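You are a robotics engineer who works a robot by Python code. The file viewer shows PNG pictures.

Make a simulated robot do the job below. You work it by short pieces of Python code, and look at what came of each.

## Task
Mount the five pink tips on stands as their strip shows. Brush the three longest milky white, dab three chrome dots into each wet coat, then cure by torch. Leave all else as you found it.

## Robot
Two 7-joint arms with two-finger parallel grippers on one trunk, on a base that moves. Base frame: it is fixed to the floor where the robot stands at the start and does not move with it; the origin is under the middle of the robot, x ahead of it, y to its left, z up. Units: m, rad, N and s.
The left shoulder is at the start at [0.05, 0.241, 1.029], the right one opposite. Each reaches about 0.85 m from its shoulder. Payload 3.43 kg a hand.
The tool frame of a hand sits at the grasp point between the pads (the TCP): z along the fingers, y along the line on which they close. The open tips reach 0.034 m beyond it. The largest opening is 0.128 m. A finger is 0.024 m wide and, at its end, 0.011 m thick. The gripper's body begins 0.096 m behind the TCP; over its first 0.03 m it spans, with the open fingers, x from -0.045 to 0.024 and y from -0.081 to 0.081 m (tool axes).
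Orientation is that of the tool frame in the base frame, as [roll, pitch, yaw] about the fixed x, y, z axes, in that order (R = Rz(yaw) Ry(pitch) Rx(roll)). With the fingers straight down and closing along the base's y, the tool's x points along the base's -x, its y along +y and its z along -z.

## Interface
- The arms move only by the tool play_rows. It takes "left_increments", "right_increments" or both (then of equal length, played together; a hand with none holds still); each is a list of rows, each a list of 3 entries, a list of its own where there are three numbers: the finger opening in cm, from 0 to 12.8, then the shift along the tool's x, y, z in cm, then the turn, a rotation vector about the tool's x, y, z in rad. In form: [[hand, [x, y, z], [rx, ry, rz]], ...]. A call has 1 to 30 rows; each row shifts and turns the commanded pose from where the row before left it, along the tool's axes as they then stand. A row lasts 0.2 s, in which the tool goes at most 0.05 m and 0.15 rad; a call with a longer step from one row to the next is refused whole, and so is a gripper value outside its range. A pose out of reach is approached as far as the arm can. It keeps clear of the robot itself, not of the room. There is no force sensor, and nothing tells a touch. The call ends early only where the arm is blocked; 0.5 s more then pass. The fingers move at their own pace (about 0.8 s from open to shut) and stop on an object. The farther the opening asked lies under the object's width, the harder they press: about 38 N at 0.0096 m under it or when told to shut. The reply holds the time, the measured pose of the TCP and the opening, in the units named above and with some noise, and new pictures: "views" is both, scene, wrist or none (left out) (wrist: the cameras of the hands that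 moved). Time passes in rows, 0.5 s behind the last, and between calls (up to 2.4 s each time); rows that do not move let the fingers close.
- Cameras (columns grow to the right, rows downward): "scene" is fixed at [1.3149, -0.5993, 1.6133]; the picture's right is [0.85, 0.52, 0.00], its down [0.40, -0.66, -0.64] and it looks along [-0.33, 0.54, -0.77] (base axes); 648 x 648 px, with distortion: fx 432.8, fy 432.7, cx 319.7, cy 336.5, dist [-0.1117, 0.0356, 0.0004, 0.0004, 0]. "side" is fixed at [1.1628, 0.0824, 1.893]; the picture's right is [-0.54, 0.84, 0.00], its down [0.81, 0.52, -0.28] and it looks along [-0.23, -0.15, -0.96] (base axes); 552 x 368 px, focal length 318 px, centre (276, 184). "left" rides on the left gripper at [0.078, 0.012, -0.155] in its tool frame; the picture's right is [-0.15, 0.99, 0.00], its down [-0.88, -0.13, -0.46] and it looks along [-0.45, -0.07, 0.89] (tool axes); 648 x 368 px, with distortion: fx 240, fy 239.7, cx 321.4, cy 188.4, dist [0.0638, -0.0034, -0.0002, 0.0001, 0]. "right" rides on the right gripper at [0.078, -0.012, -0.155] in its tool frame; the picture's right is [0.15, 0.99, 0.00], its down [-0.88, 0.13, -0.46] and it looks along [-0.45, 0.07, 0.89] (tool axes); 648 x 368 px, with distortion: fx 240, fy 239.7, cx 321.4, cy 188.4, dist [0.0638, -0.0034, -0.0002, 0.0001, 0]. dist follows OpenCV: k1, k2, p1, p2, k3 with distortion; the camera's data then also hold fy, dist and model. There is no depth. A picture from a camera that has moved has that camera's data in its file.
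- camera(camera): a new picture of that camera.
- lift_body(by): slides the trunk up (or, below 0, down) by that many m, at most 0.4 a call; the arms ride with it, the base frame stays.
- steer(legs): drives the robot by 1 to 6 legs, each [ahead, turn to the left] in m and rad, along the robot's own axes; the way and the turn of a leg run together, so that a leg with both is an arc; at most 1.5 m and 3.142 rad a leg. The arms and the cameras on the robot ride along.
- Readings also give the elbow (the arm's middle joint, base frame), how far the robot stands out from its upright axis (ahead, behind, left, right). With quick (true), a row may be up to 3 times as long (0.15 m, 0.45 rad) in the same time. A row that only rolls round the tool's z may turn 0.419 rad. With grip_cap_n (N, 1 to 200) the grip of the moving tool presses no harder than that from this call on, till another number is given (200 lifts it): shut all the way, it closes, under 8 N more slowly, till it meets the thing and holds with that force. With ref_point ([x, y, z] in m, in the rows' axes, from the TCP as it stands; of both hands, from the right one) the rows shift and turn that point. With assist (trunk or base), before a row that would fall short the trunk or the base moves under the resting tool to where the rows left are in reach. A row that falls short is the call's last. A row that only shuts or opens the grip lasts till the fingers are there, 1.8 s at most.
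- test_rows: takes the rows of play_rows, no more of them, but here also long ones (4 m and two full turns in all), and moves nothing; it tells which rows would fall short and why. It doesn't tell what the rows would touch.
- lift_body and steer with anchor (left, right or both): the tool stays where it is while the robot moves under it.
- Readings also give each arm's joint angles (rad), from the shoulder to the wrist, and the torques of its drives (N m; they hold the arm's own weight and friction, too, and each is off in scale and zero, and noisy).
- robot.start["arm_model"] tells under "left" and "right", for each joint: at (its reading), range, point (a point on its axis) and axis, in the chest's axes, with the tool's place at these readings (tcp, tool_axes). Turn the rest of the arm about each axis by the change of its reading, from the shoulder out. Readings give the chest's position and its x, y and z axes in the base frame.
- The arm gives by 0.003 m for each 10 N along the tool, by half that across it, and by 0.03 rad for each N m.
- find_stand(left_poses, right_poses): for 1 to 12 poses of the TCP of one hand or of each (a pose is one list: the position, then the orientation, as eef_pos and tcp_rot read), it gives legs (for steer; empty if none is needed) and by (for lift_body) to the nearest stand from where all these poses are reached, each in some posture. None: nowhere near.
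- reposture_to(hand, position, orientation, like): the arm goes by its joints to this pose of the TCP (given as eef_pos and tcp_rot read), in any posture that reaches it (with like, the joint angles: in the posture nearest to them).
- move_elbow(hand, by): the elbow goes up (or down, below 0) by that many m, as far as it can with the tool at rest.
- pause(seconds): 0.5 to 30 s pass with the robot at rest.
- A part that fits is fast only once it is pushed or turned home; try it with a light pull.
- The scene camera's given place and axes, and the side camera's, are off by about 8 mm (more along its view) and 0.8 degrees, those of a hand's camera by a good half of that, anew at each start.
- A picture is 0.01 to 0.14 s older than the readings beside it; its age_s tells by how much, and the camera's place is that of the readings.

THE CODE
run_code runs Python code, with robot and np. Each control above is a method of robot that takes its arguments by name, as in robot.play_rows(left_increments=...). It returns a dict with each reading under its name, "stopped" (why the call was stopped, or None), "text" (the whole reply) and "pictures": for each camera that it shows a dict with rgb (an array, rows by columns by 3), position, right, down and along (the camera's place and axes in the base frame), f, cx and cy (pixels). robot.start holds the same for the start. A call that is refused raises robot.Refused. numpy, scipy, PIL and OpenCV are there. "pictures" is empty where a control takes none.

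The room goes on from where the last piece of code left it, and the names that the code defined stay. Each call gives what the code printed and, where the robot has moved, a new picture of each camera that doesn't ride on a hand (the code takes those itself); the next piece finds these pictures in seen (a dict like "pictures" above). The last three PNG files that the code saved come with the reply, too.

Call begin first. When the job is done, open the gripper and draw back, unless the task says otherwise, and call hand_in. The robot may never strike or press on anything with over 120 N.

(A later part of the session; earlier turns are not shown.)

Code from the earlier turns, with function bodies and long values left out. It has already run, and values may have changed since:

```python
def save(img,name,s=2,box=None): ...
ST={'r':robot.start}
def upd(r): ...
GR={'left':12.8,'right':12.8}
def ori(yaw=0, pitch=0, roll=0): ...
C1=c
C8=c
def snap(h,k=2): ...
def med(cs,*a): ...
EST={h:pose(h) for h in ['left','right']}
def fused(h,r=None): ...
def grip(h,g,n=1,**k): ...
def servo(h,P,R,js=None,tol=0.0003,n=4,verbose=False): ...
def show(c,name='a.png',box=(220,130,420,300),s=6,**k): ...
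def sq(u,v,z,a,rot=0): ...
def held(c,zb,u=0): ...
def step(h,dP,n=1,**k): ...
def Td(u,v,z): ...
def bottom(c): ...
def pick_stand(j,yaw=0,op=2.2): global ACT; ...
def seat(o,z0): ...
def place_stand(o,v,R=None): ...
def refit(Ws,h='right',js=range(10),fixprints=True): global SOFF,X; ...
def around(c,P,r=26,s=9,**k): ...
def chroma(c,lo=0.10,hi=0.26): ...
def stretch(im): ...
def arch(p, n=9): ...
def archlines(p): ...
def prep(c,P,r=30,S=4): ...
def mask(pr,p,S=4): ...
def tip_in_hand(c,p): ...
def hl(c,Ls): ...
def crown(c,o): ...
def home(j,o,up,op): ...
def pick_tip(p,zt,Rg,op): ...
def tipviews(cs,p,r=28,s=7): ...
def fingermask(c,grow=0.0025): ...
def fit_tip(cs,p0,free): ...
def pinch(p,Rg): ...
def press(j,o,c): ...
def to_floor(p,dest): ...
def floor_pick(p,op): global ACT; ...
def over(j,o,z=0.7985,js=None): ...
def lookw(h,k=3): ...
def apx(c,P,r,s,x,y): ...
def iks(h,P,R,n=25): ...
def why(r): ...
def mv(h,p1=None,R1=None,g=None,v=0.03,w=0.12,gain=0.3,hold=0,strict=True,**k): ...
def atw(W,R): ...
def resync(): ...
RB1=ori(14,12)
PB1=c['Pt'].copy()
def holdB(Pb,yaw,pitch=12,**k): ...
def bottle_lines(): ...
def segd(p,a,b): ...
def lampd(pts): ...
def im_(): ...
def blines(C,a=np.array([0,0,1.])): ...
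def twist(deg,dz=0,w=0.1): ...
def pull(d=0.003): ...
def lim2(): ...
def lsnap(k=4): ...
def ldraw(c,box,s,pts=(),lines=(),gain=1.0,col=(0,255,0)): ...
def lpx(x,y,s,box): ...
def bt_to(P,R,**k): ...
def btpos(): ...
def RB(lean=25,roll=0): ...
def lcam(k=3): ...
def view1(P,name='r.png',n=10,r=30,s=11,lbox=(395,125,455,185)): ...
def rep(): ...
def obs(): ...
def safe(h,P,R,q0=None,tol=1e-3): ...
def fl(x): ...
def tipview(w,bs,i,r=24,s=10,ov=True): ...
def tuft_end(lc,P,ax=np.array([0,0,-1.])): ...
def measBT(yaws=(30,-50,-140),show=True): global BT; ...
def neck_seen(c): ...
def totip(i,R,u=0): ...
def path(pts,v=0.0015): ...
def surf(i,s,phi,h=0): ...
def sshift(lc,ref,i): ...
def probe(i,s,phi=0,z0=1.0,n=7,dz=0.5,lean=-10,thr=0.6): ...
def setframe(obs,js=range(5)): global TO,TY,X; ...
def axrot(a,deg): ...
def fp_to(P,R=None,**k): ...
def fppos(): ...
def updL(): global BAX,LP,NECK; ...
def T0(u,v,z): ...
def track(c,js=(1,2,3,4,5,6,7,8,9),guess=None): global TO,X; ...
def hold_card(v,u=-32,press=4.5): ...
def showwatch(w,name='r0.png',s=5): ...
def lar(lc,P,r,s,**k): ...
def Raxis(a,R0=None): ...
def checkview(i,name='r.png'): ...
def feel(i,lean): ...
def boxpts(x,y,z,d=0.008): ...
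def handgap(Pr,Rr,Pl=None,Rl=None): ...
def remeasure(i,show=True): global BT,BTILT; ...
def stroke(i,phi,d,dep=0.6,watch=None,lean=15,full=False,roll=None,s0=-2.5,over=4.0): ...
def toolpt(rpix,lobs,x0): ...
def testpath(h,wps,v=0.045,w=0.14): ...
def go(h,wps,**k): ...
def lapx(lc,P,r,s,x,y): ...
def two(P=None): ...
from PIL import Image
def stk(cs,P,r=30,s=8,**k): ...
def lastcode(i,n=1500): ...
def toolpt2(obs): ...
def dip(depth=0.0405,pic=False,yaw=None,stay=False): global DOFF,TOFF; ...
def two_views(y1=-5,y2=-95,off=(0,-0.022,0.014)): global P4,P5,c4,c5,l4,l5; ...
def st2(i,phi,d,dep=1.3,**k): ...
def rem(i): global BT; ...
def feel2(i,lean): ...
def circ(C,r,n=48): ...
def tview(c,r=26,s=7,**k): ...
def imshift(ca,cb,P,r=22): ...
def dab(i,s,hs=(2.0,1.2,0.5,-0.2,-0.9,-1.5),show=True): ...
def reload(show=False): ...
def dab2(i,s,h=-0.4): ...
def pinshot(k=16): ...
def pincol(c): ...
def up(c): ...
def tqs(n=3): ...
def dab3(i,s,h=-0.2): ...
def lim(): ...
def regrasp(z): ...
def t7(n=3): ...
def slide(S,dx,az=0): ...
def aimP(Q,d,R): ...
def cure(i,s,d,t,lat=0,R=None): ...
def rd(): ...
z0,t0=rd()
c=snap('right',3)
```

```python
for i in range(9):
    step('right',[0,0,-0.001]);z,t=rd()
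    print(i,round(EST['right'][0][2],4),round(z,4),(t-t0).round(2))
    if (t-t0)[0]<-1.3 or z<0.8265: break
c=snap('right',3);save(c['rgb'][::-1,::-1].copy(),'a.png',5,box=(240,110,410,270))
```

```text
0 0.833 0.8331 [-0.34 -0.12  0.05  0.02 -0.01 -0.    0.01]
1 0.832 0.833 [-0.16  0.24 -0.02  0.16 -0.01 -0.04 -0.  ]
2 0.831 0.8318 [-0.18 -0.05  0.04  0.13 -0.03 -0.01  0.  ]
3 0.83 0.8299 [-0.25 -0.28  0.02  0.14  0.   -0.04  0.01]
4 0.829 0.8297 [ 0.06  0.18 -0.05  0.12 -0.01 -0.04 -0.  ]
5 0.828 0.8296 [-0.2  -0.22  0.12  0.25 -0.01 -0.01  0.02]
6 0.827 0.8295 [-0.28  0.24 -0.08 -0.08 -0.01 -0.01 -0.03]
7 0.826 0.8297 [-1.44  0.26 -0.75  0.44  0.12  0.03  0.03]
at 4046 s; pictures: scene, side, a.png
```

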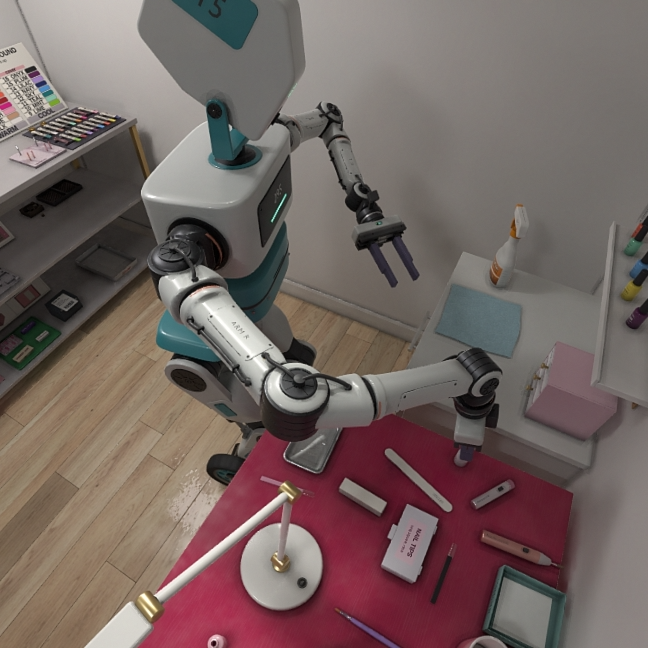

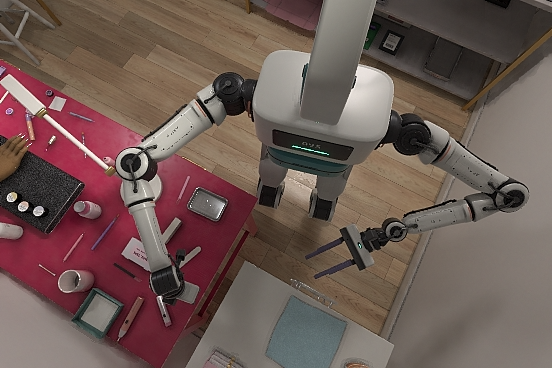

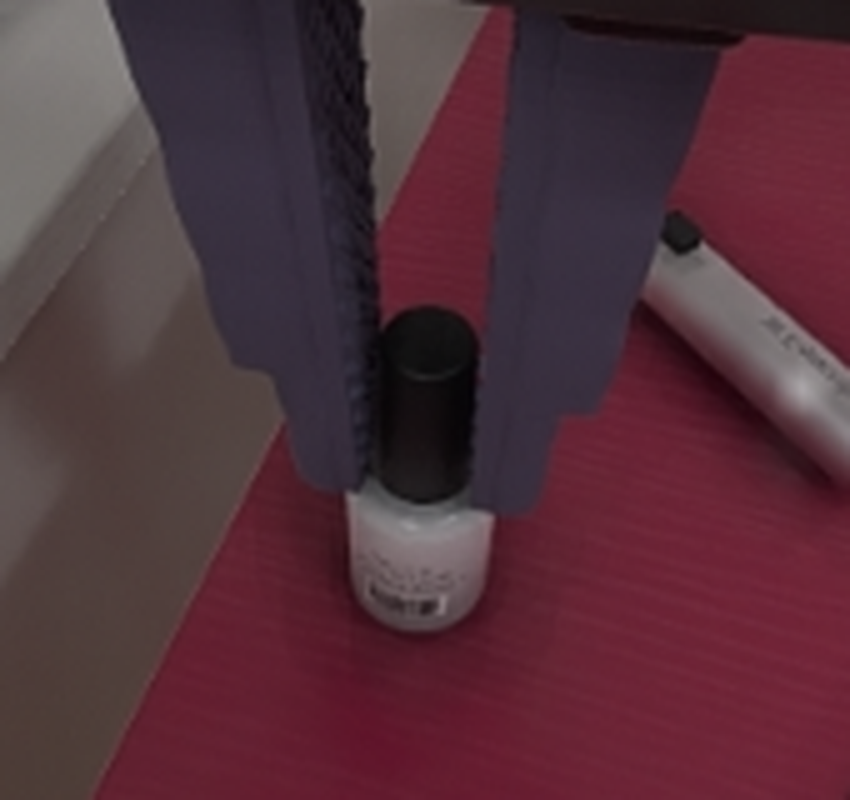

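```python
step('right',[0,0,0.0015]);z,t=rd();print(z,(t-t0).round(2))
print(grip('right',2.2,2));print(grip('right',3.6,2))
c=lookw('right');save(c['rgb'][::-1,::-1].copy(),'a.png',5,box=(240,110,410,270))
P,R=EST['right'];r=mv('right',P-R[:,2]*0.04,R,v=0.008)
P,R=EST['right'];r=mv('right',P+np.array([-0.02,0.06,0.06]),R,v=0.02)
c=lookw('right');save(c['rgb'][::-1,::-1].copy(),'b.png',2)
print(ST['r']['right_elbow'])
```

```text
0.8295708987464447 [-0.81 -0.03 -0.42  0.01  0.03  0.08 -0.03]
0.0237
0.0355
[1.1322, -0.3361, 1.1568]
at 4053 s; pictures: scene, side, a.png, b.png
```

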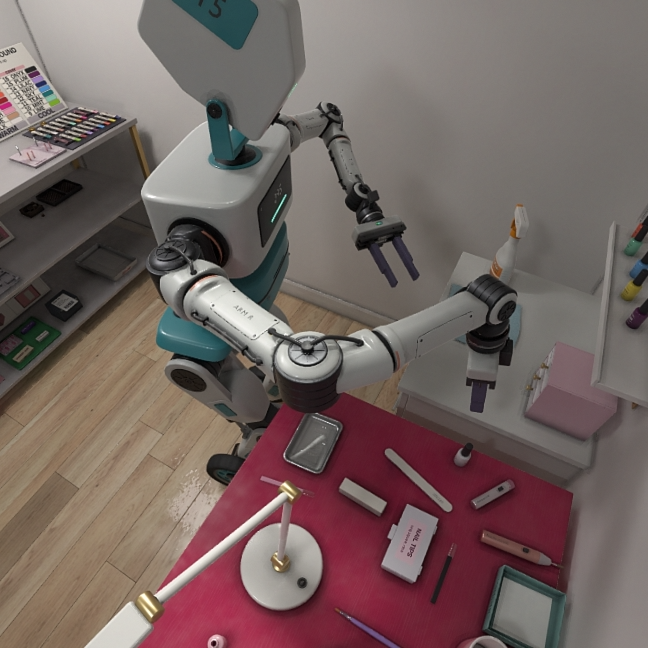

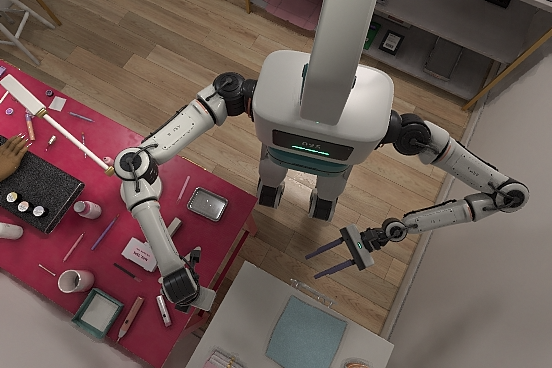

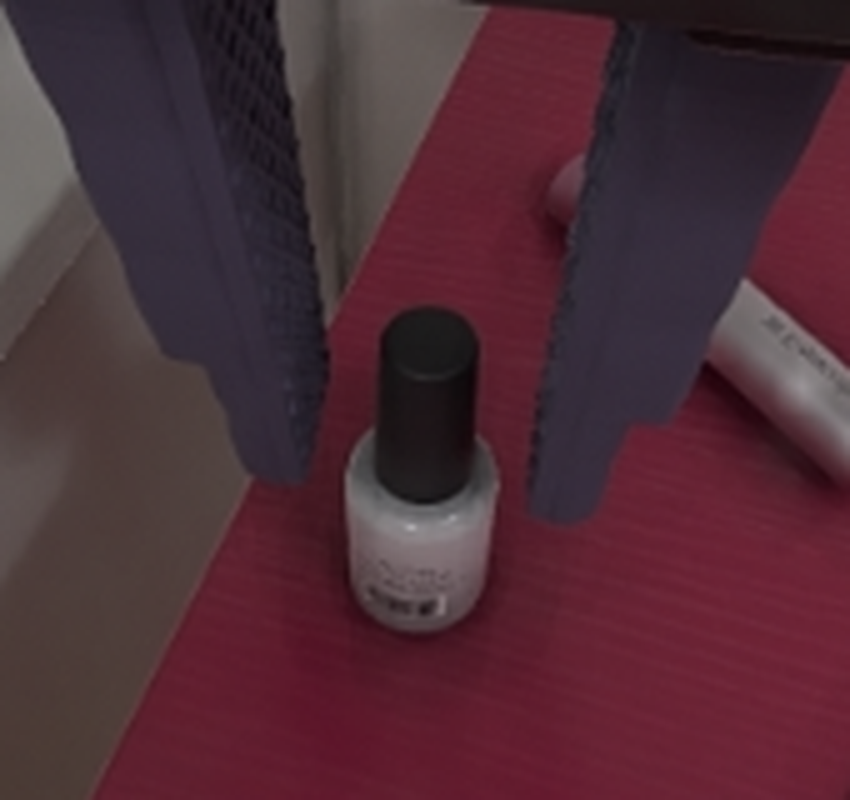

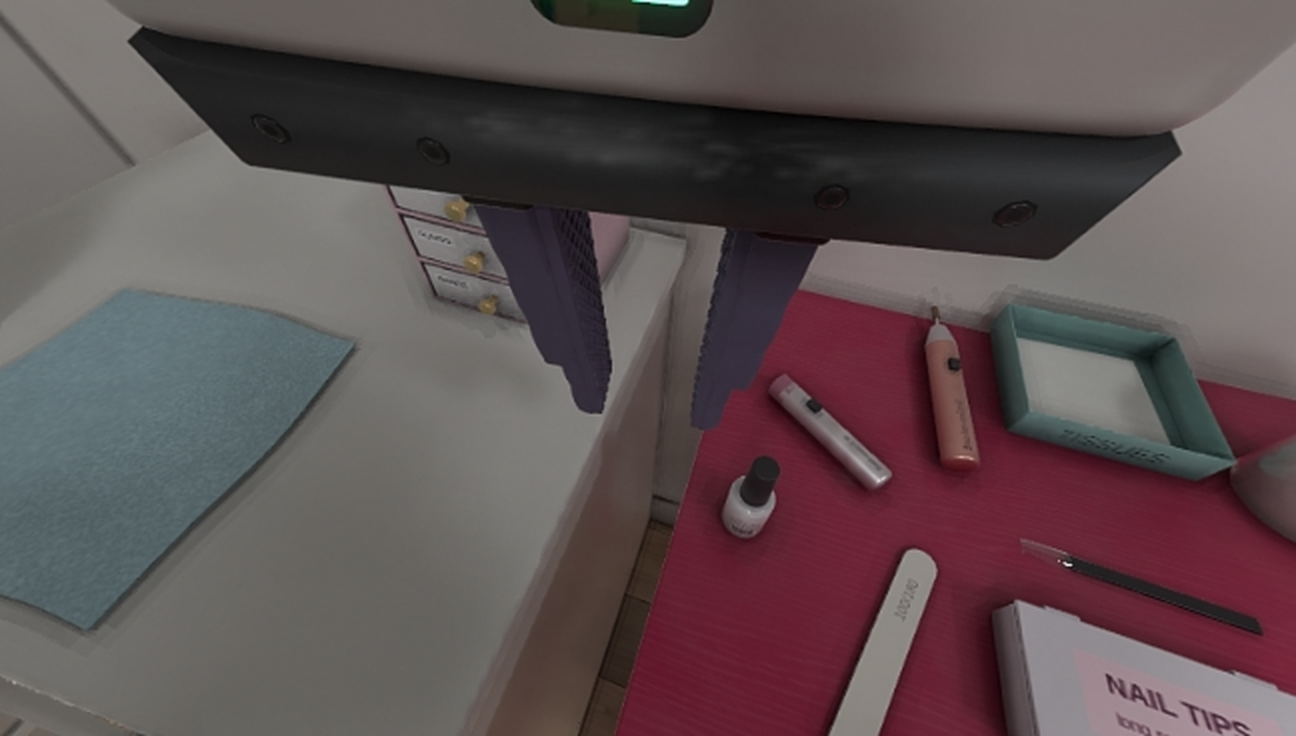

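```python
import os, glob
print(os.getcwd(),sorted(glob.glob('*.png'))[:80])
ims=[robot.camera(camera='scene')['pictures']['scene']['rgb'].astype(float) for i in range(6)]
S=np.mean(ims,0).astype(np.uint8);save(S,'a.png',7,box=(0,40,150,190))
names=[k for k,v in globals().items() if isinstance(v,dict) and 'rgb' in v];print(len(names),names)
names2=[k for k,v in globals().items() if isinstance(v,(list,dict)) and len(v)>0 and not(isinstance(v,dict) and 'rgb' in v) and any(isinstance(x,dict) and 'rgb' in x for x in (v.values() if isinstance(v,dict) else v))];print([(k,len(globals()[k])) for k in names2])
```

```text
/workdir/runs/start0 ['a.png', 'b.png', 'c.png', 'd.png', 'e.png', 'l.png', 'l2.png', 'r.png', 'r0.png', 'r1.png', 'r2.png', 's.png']
56 ['sc', 'sd', 'c', 'C1', 'cr', 'ref', 'C3', 'C4', 'C5', 'C6', 'C7', 'C8', 'C9', 'C10', 'C11', 'C12', 'C13', 'C14', 'c0', 'c1', 'c2', 'cc', 'sc_', 'c3', 'c4', 'cl', 'ca', 'cb', 'pb', 'LC', 'lc', 'c_', 'l1', 'l2', 'tc', 'cA', 'D1', 'D2', 'D3', 'lc_', 'l4', 'c5', 'l5', 'D4', 'D5', 'ta', 'tb', 'BALLREF', 'J1', 'LOAD1', 'N1', 'pa', 'WA', 'LAB0', 'LAB1', 'sd_']
[('seen', 2), ('B2', 12), ('B3', 12), ('V', 24), ('VC', 24), ('good', 14), ('F', 6), ('W', 10), ('WC', 10), ('Wt', 3), ('W2', 4), ('W3', 6), ('WC3', 6), ('BV', 3), ('Bl', 10), ('Ws', 3), ('Wf', 3), ('cs', 14), ('bs', 16), ('l', 24), ('vs', 24), ('sp', 4)]
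at 4053 s; pictures: a.png
```

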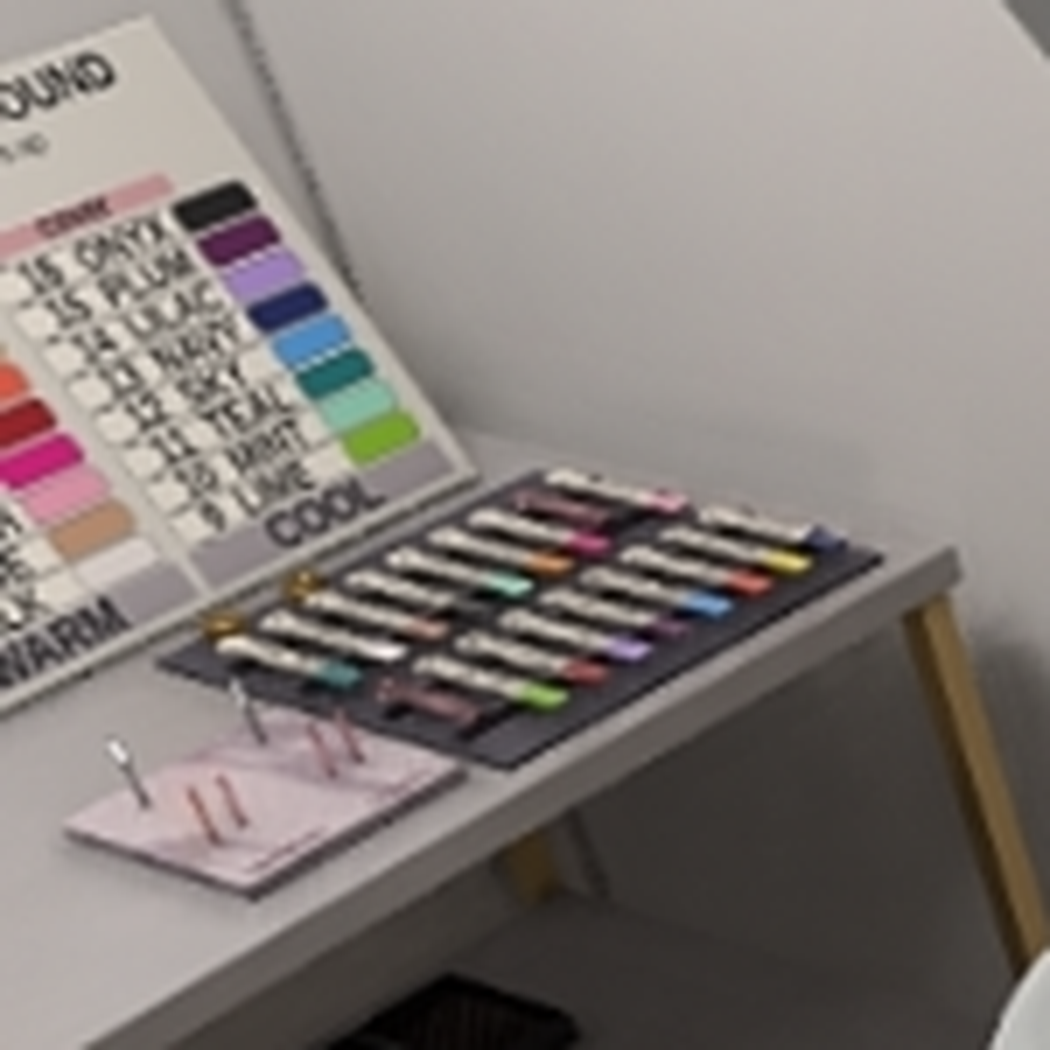

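```python
def sheet(L,name,cols=2,s=1.3,flip=True):
    ims=[]
    for n in L:
        c=globals()[n] if isinstance(n,str) else n
        a=c['rgb'];a=a[::-1,::-1] if (flip and a.shape[1]==648 and a.shape[0]==368) else a
        im=Image.fromarray(np.ascontiguousarray(a).astype(np.uint8)).resize((int(648*s),int(368*s)),Image.LANCZOS)
        from PIL import ImageDraw
        ImageDraw.Draw(im).text((5,5),(n if isinstance(n,str) else '')+' '+str(np.round(c['position'],2)),fill=(255,255,0));ims.append(im)
    w,h=ims[0].size;rows=(len(ims)+cols-1)//cols;S=Image.new('RGB',(w*cols,h*rows))
    for i,im in enumerate(ims): S.paste(im,((i%cols)*w,(i//cols)*h))
    S.save(name)
sheet(['C1','C3','C4','C5'],'a.png');sheet(['C6','C7','C8','C9'],'b.png');sheet(['C10','C11','C12','C13','C14','ref'],'c.png')
```

```text
at 4053 s; pictures: a.png, b.png, c.png
```

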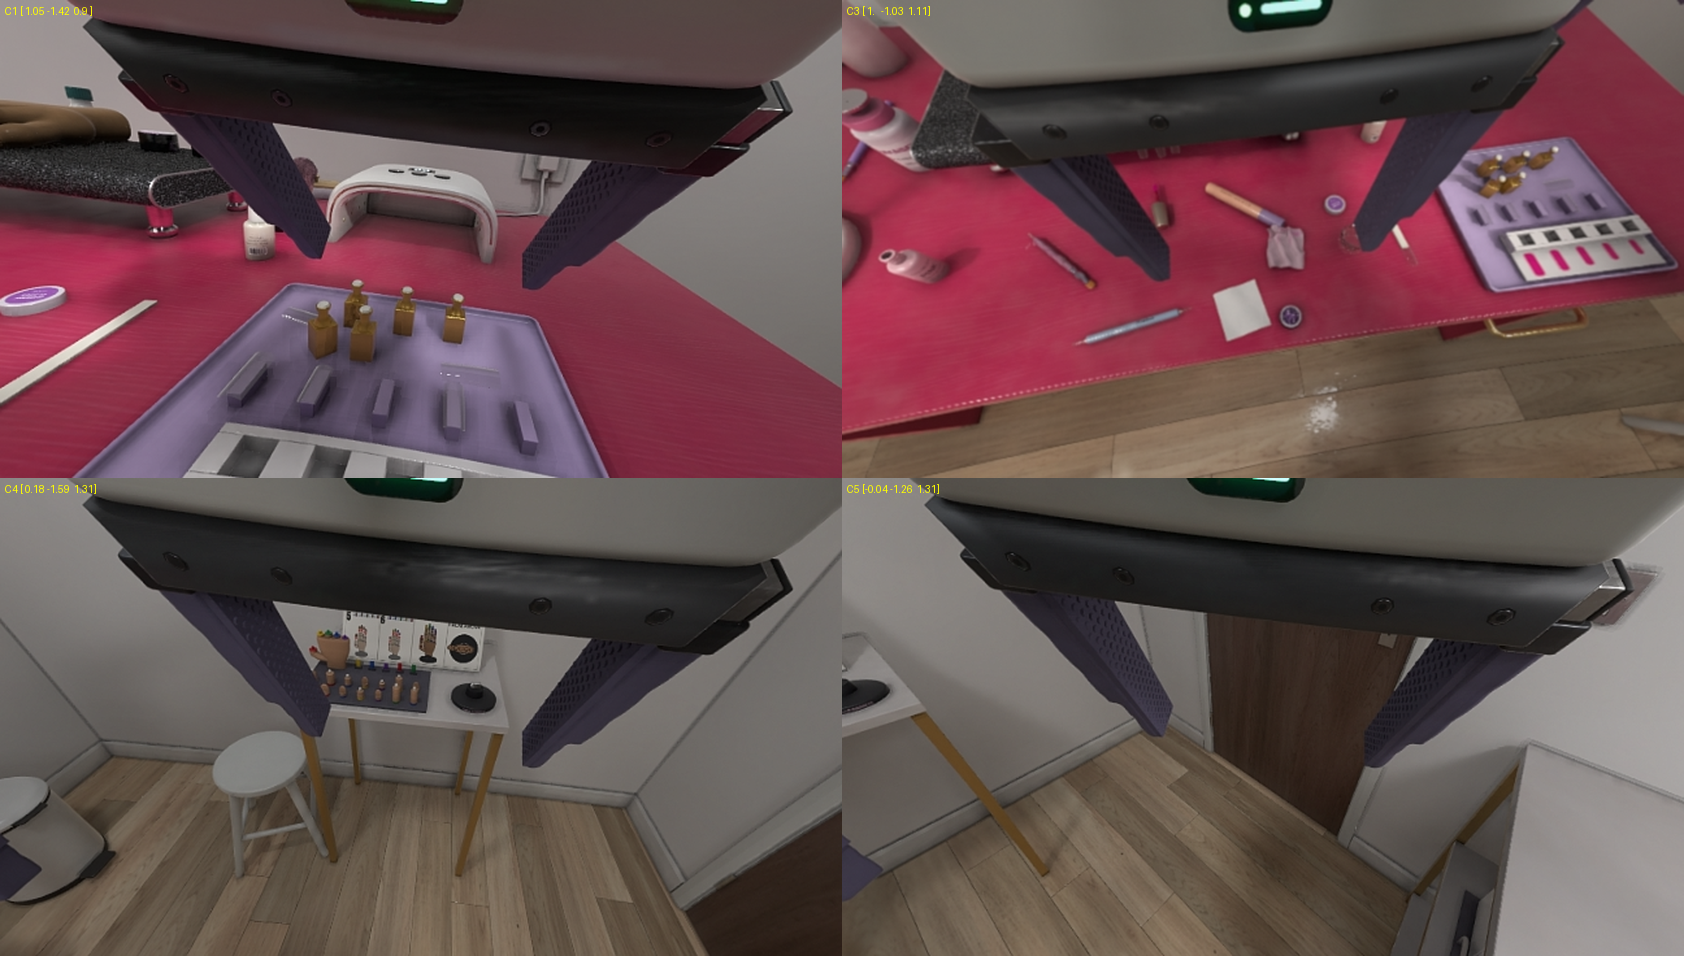

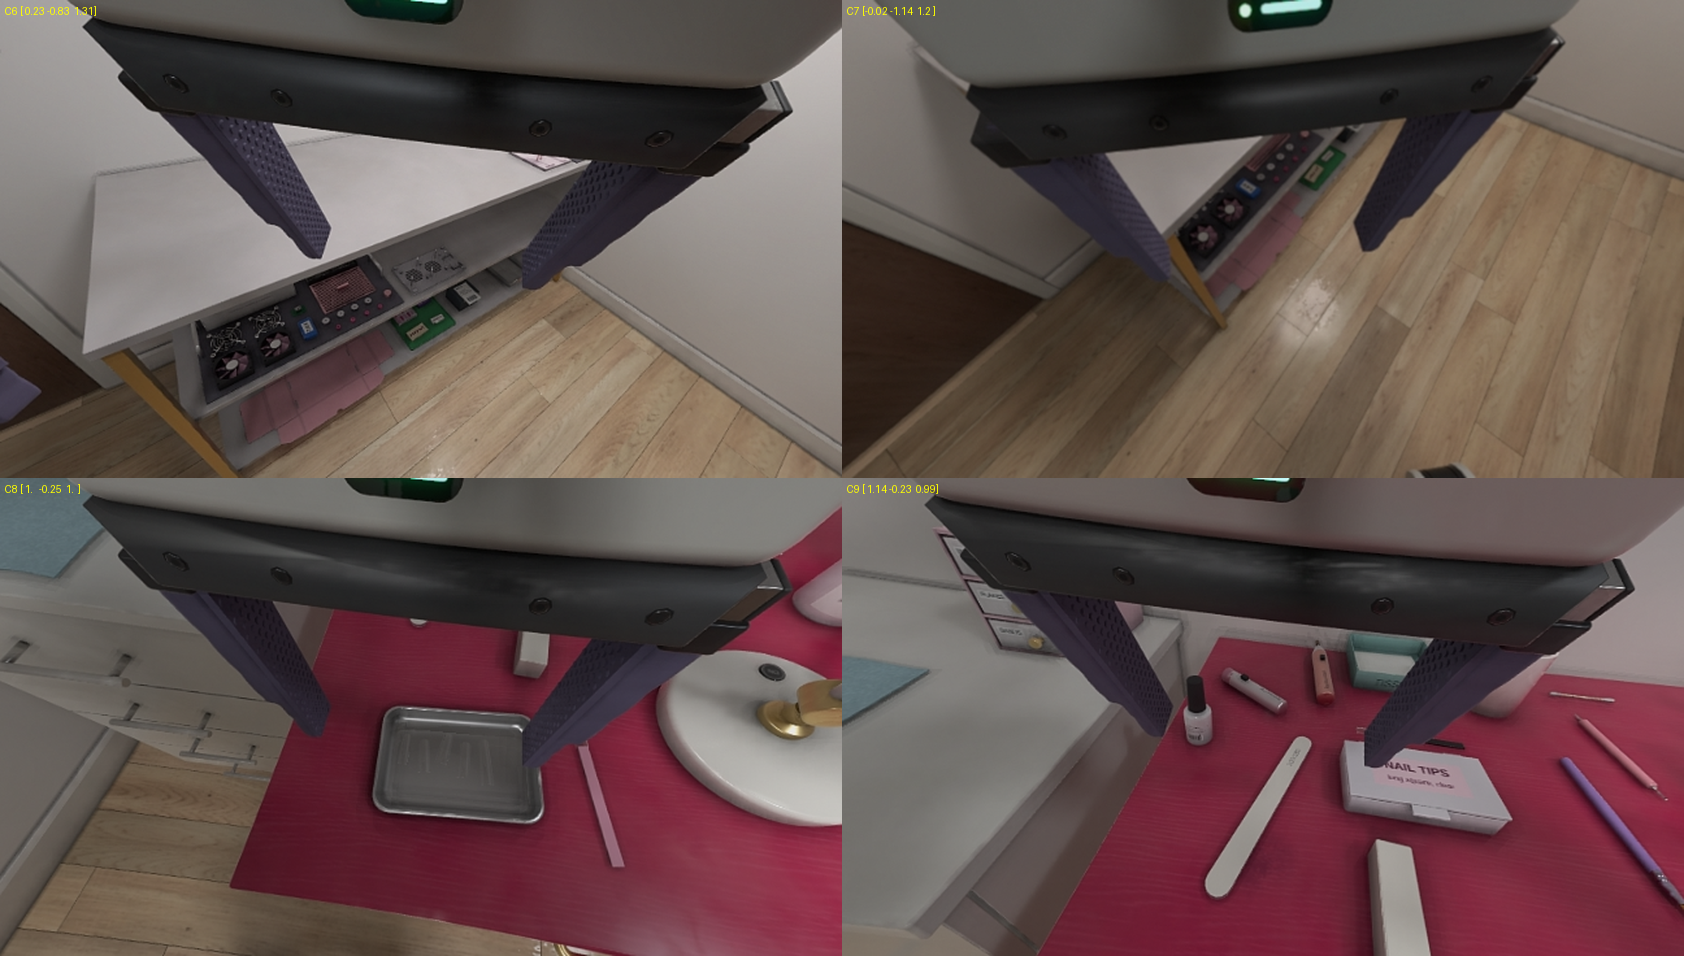

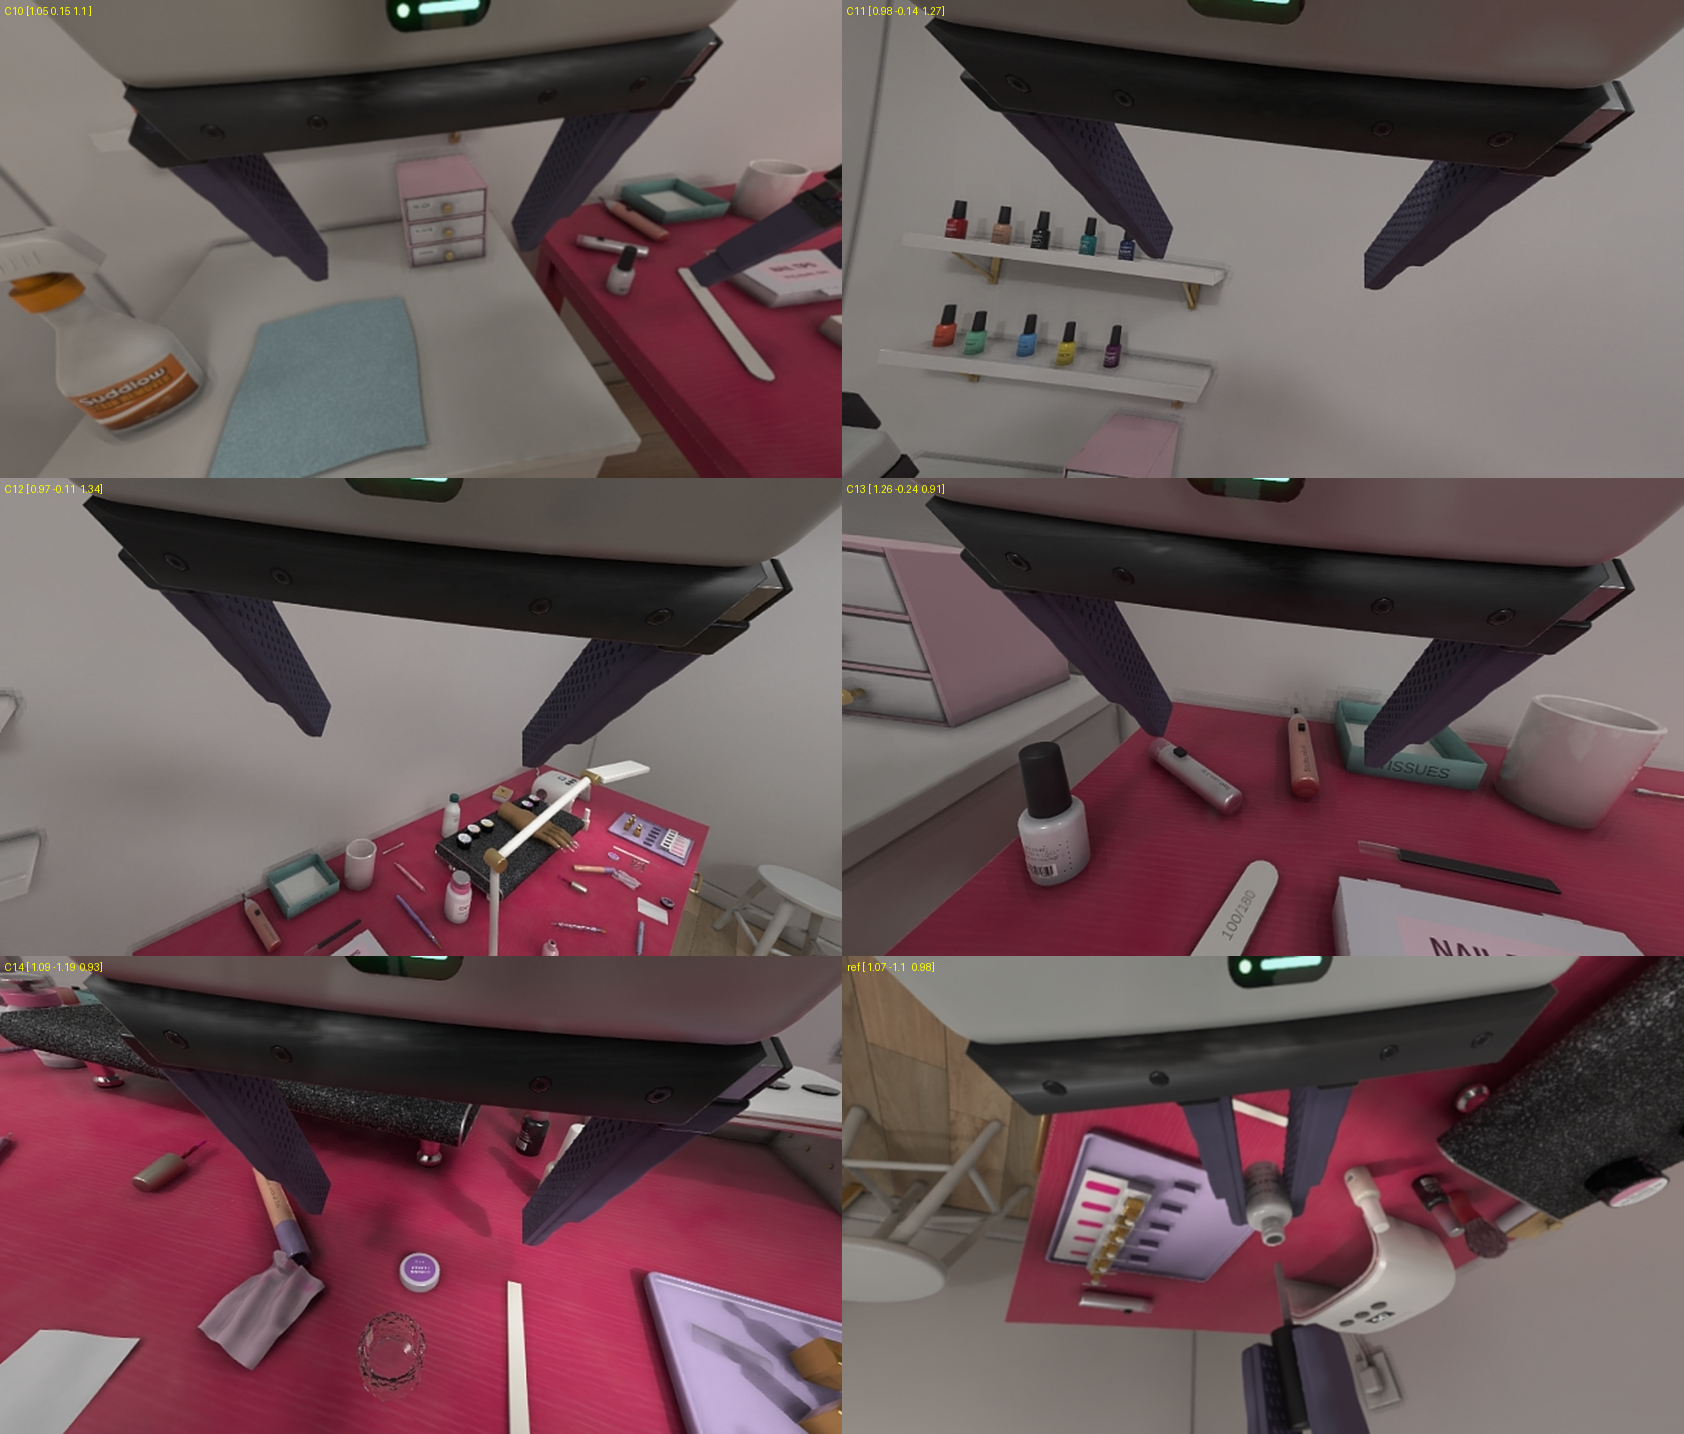

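```python
save(C1['rgb'][::-1,::-1].copy(),'a.png',5,box=(130,150,480,368))
save(C8['rgb'][::-1,::-1].copy(),'b.png',7,box=(270,155,500,310))
for k in ['cr','c0','c1','c2','cc','sc_','c3','c4','cl','ca','cb','pb','LC','lc','c_','l1','l2','tc','cA','D1','D2','D3','lc_','l4','c5','l5','D4','D5','ta','tb','BALLREF','J1','LOAD1','N1','pa','WA','LAB0','LAB1']:
    c_k=globals()[k];print(k,np.round(c_k['position'],2),np.round(c_k['along'],2),c_k.get('h'))
```

```text
cr [ 0.99 -1.43  1.14] [ 0.59 -0.12 -0.8 ] right
c0 [ 1.   -1.44  0.9 ] [ 0.81  0.53 -0.23] right
c1 [ 1.12 -1.43  1.01] [ 0.44  0.11 -0.89] right
c2 [ 1.02 -1.45  0.89] [ 0.96  0.24 -0.15] right
cc [ 1.02 -1.16  0.88] [ 0.81  0.54 -0.23] right
sc_ [ 1.31 -0.6   1.61] [-0.33  0.54 -0.77] None
c3 [ 1.22 -1.25  1.19] [ 0.32 -0.07 -0.95] right
c4 [ 1.24 -1.2   1.16] [-0.24 -0.38 -0.89] right
cl [ 0.97 -0.95  1.07] [ 0.44 -0.56 -0.7 ] left
ca [ 1.22 -1.57  1.01] [-0.2  -0.06 -0.98] right
cb [ 1.18 -1.62  1.  ] [-0.14 -0.26 -0.96] right
pb [ 0.93 -1.16  0.88] [ 0.81  0.55 -0.23] right
LC [ 1.08 -1.11  0.97] [ 0.53 -0.53 -0.67] None
lc [1.01 0.19 1.01] [ 0.63 -0.34 -0.7 ] None
c_ [ 1.05 -1.43  1.02] [ 0.47  0.11 -0.87] right
l1 [ 1.12 -1.15  1.02] [ 0.51 -0.52 -0.69] None
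l2 [ 1.12 -1.15  1.02] [ 0.51 -0.52 -0.69] None
tc [ 0.08 -0.01 -0.16] [-0.45  0.06  0.89] right
cA [ 1.27 -1.13  0.97] [ 0.86 -0.33 -0.4 ] None
D1 [ 1.02 -1.    1.04] [ 0.45  0.06 -0.89] right
D2 [ 0.97 -0.93  0.97] [ 0.66  0.07 -0.75] right
D3 [ 1.03 -0.87  0.98] [ 0.23 -0.63 -0.74] right
lc_ [ 1.03 -1.33  0.94] [ 0.35 -0.44 -0.82] None
l4 [ 1.12 -1.15  1.02] [ 0.51 -0.52 -0.69] None
c5 [ 1.14 -1.22  1.16] [ 0.38 -0.24 -0.89] right
l5 [ 1.12 -1.15  1.02] [ 0.51 -0.52 -0.69] None
D4 [ 1.04 -0.8   0.98] [ 0.16 -0.42 -0.89] right
D5 [ 1.04 -0.8   0.94] [ 0.16 -0.42 -0.89] right
ta [ 0.08 -0.01 -0.16] [-0.45  0.06  0.89] right
tb [ 0.08 -0.01 -0.16] [-0.45  0.06  0.89] right
BALLREF [ 1.04 -0.8   0.98] [ 0.16 -0.43 -0.89] right
J1 [ 0.93 -1.16  0.88] [ 0.81  0.54 -0.23] right
LOAD1 [ 0.93 -1.16  0.87] [ 0.81  0.54 -0.23] right
N1 [ 0.99 -1.42  0.9 ] [ 0.89  0.39 -0.23] right
pa [ 0.93 -1.16  0.88] [ 0.81  0.55 -0.22] right
WA [ 1.02 -1.17  0.88] [ 0.81  0.54 -0.23] right
LAB0 [ 1.12 -1.15  1.02] [ 0.51 -0.51 -0.69] None
LAB1 [ 1.12 -1.15  1.02] [ 0.51 -0.51 -0.69] None
at 4053 s; pictures: a.png, b.png
```

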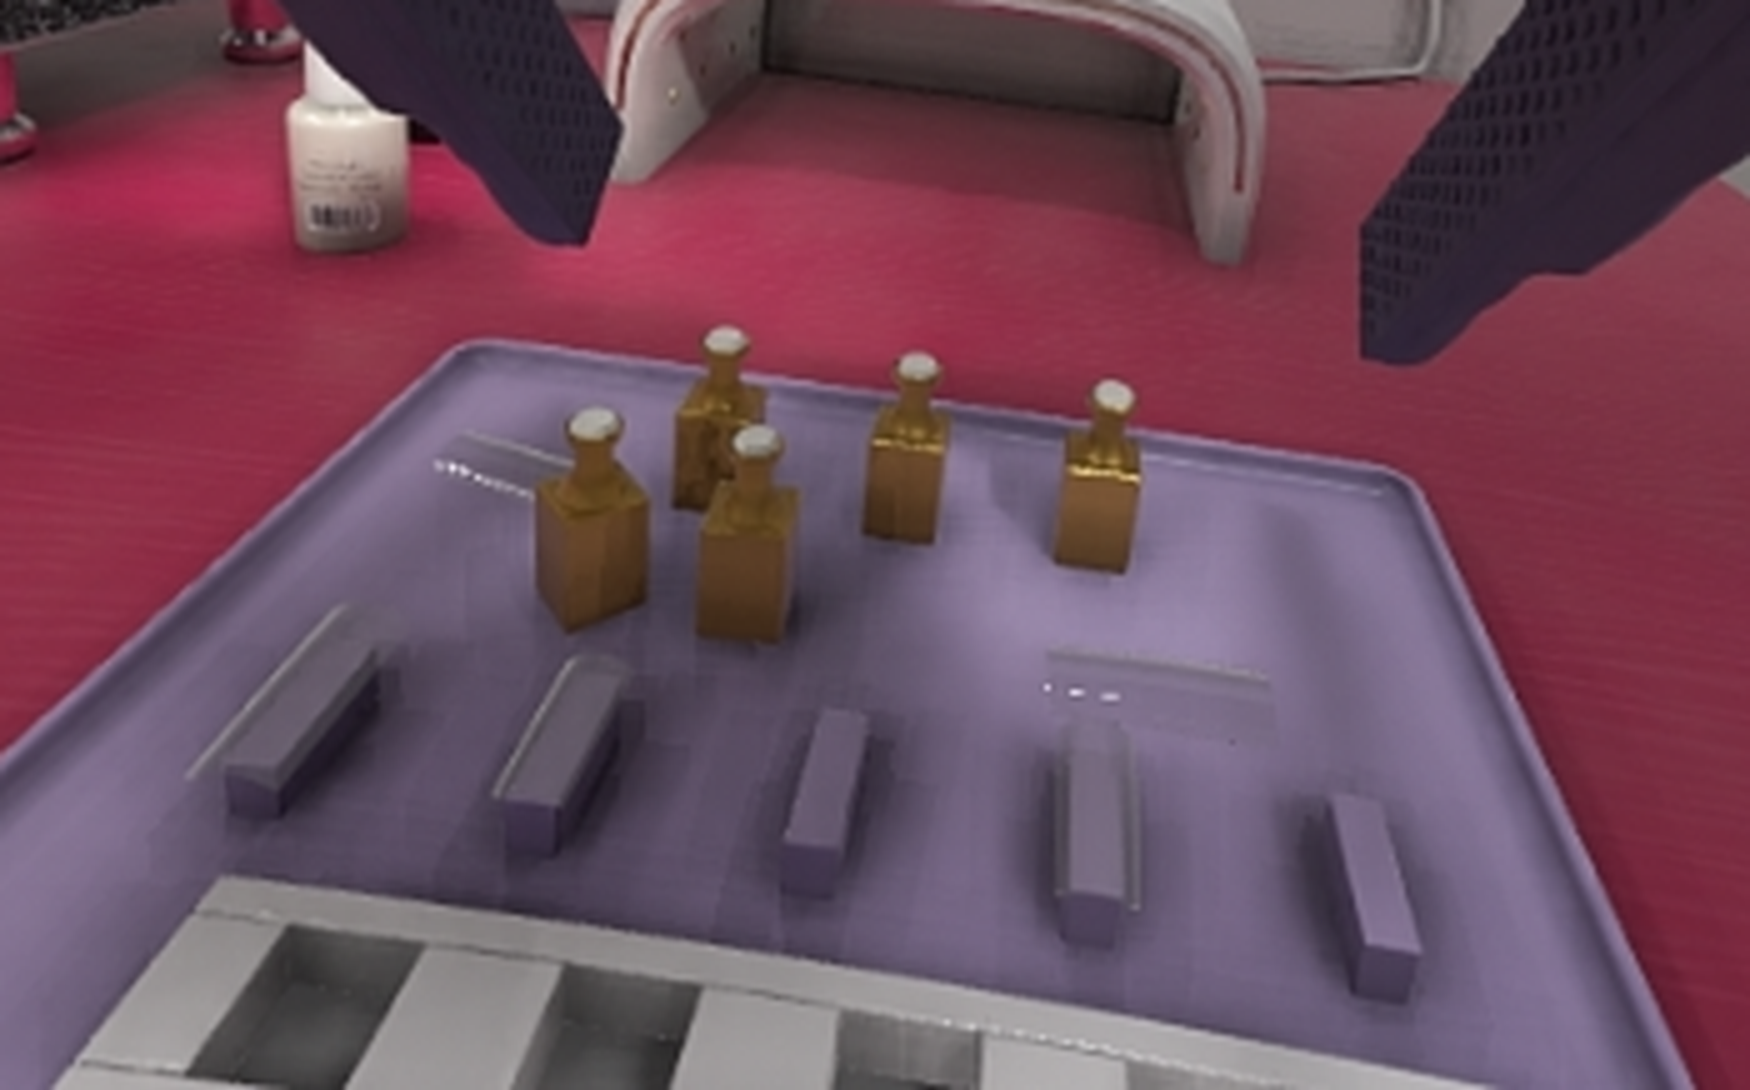

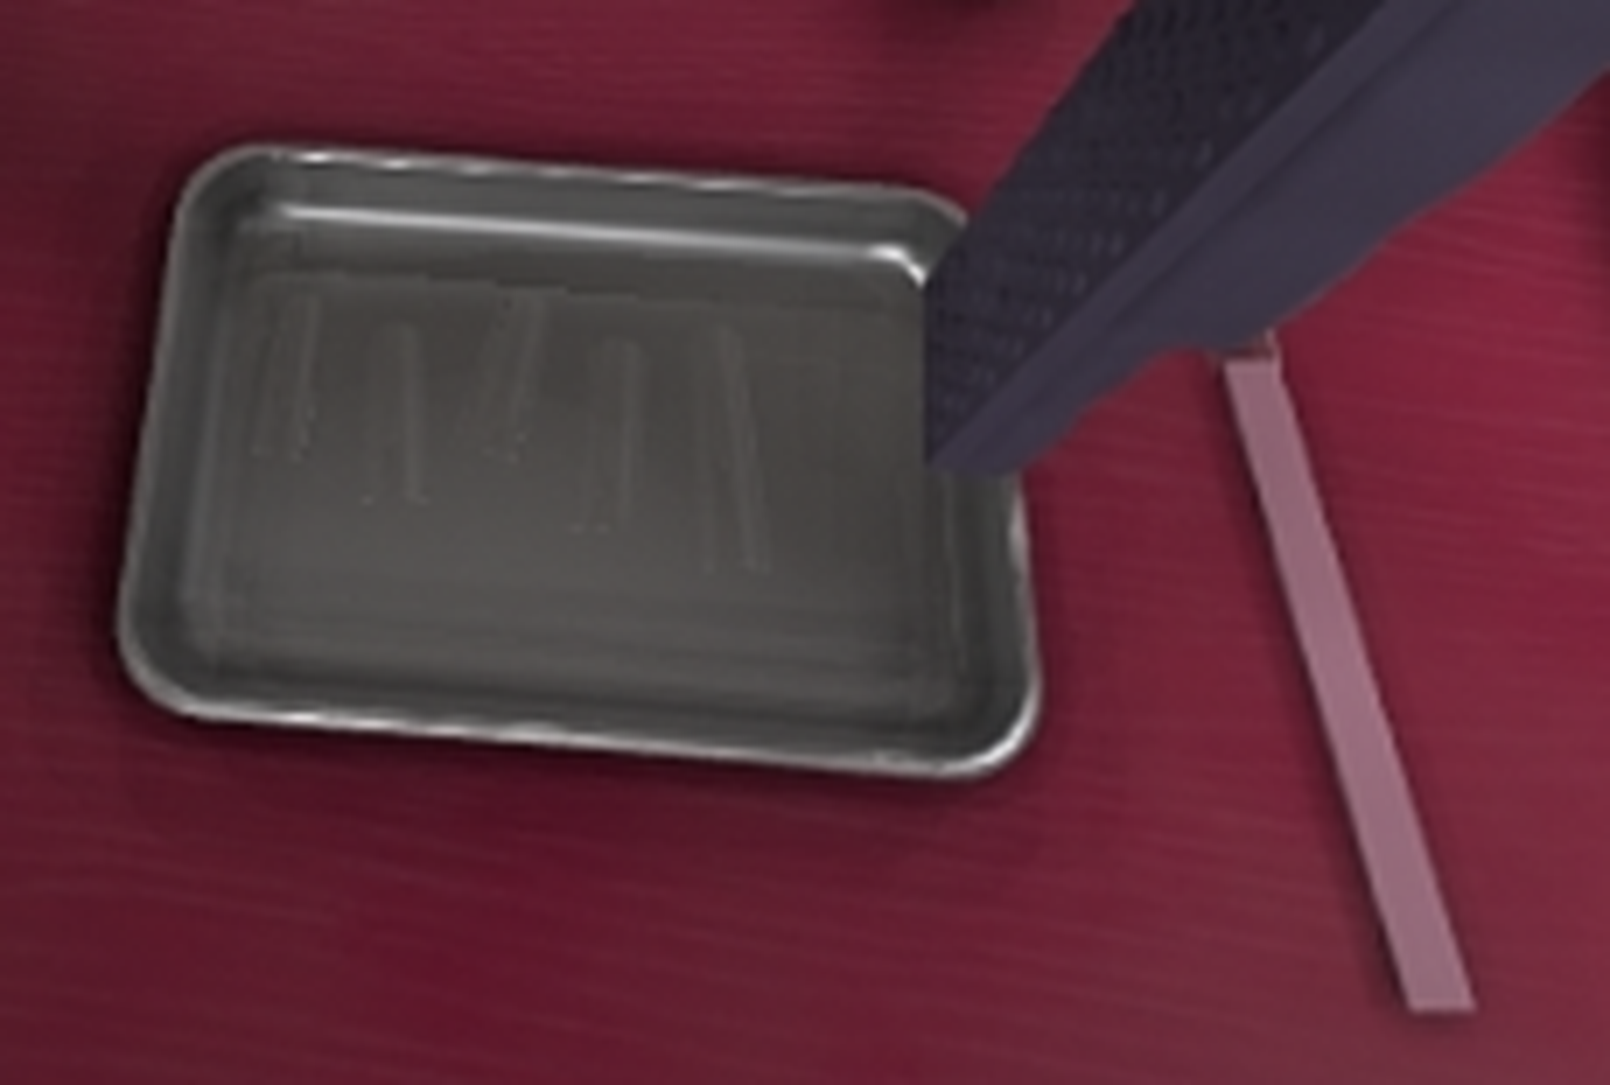

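```python
sheet(['LAB0','LAB1','cA','c3','c4','c5'],'a.png',s=1.35);sheet(['N1','c0','c1','c2','ca','cb'],'b.png',s=1.35);sheet(['J1','LOAD1','WA','c_','lc_','D4'],'c.png',s=1.35)
```

```text
at 4053 s; pictures: a.png, b.png, c.png
```

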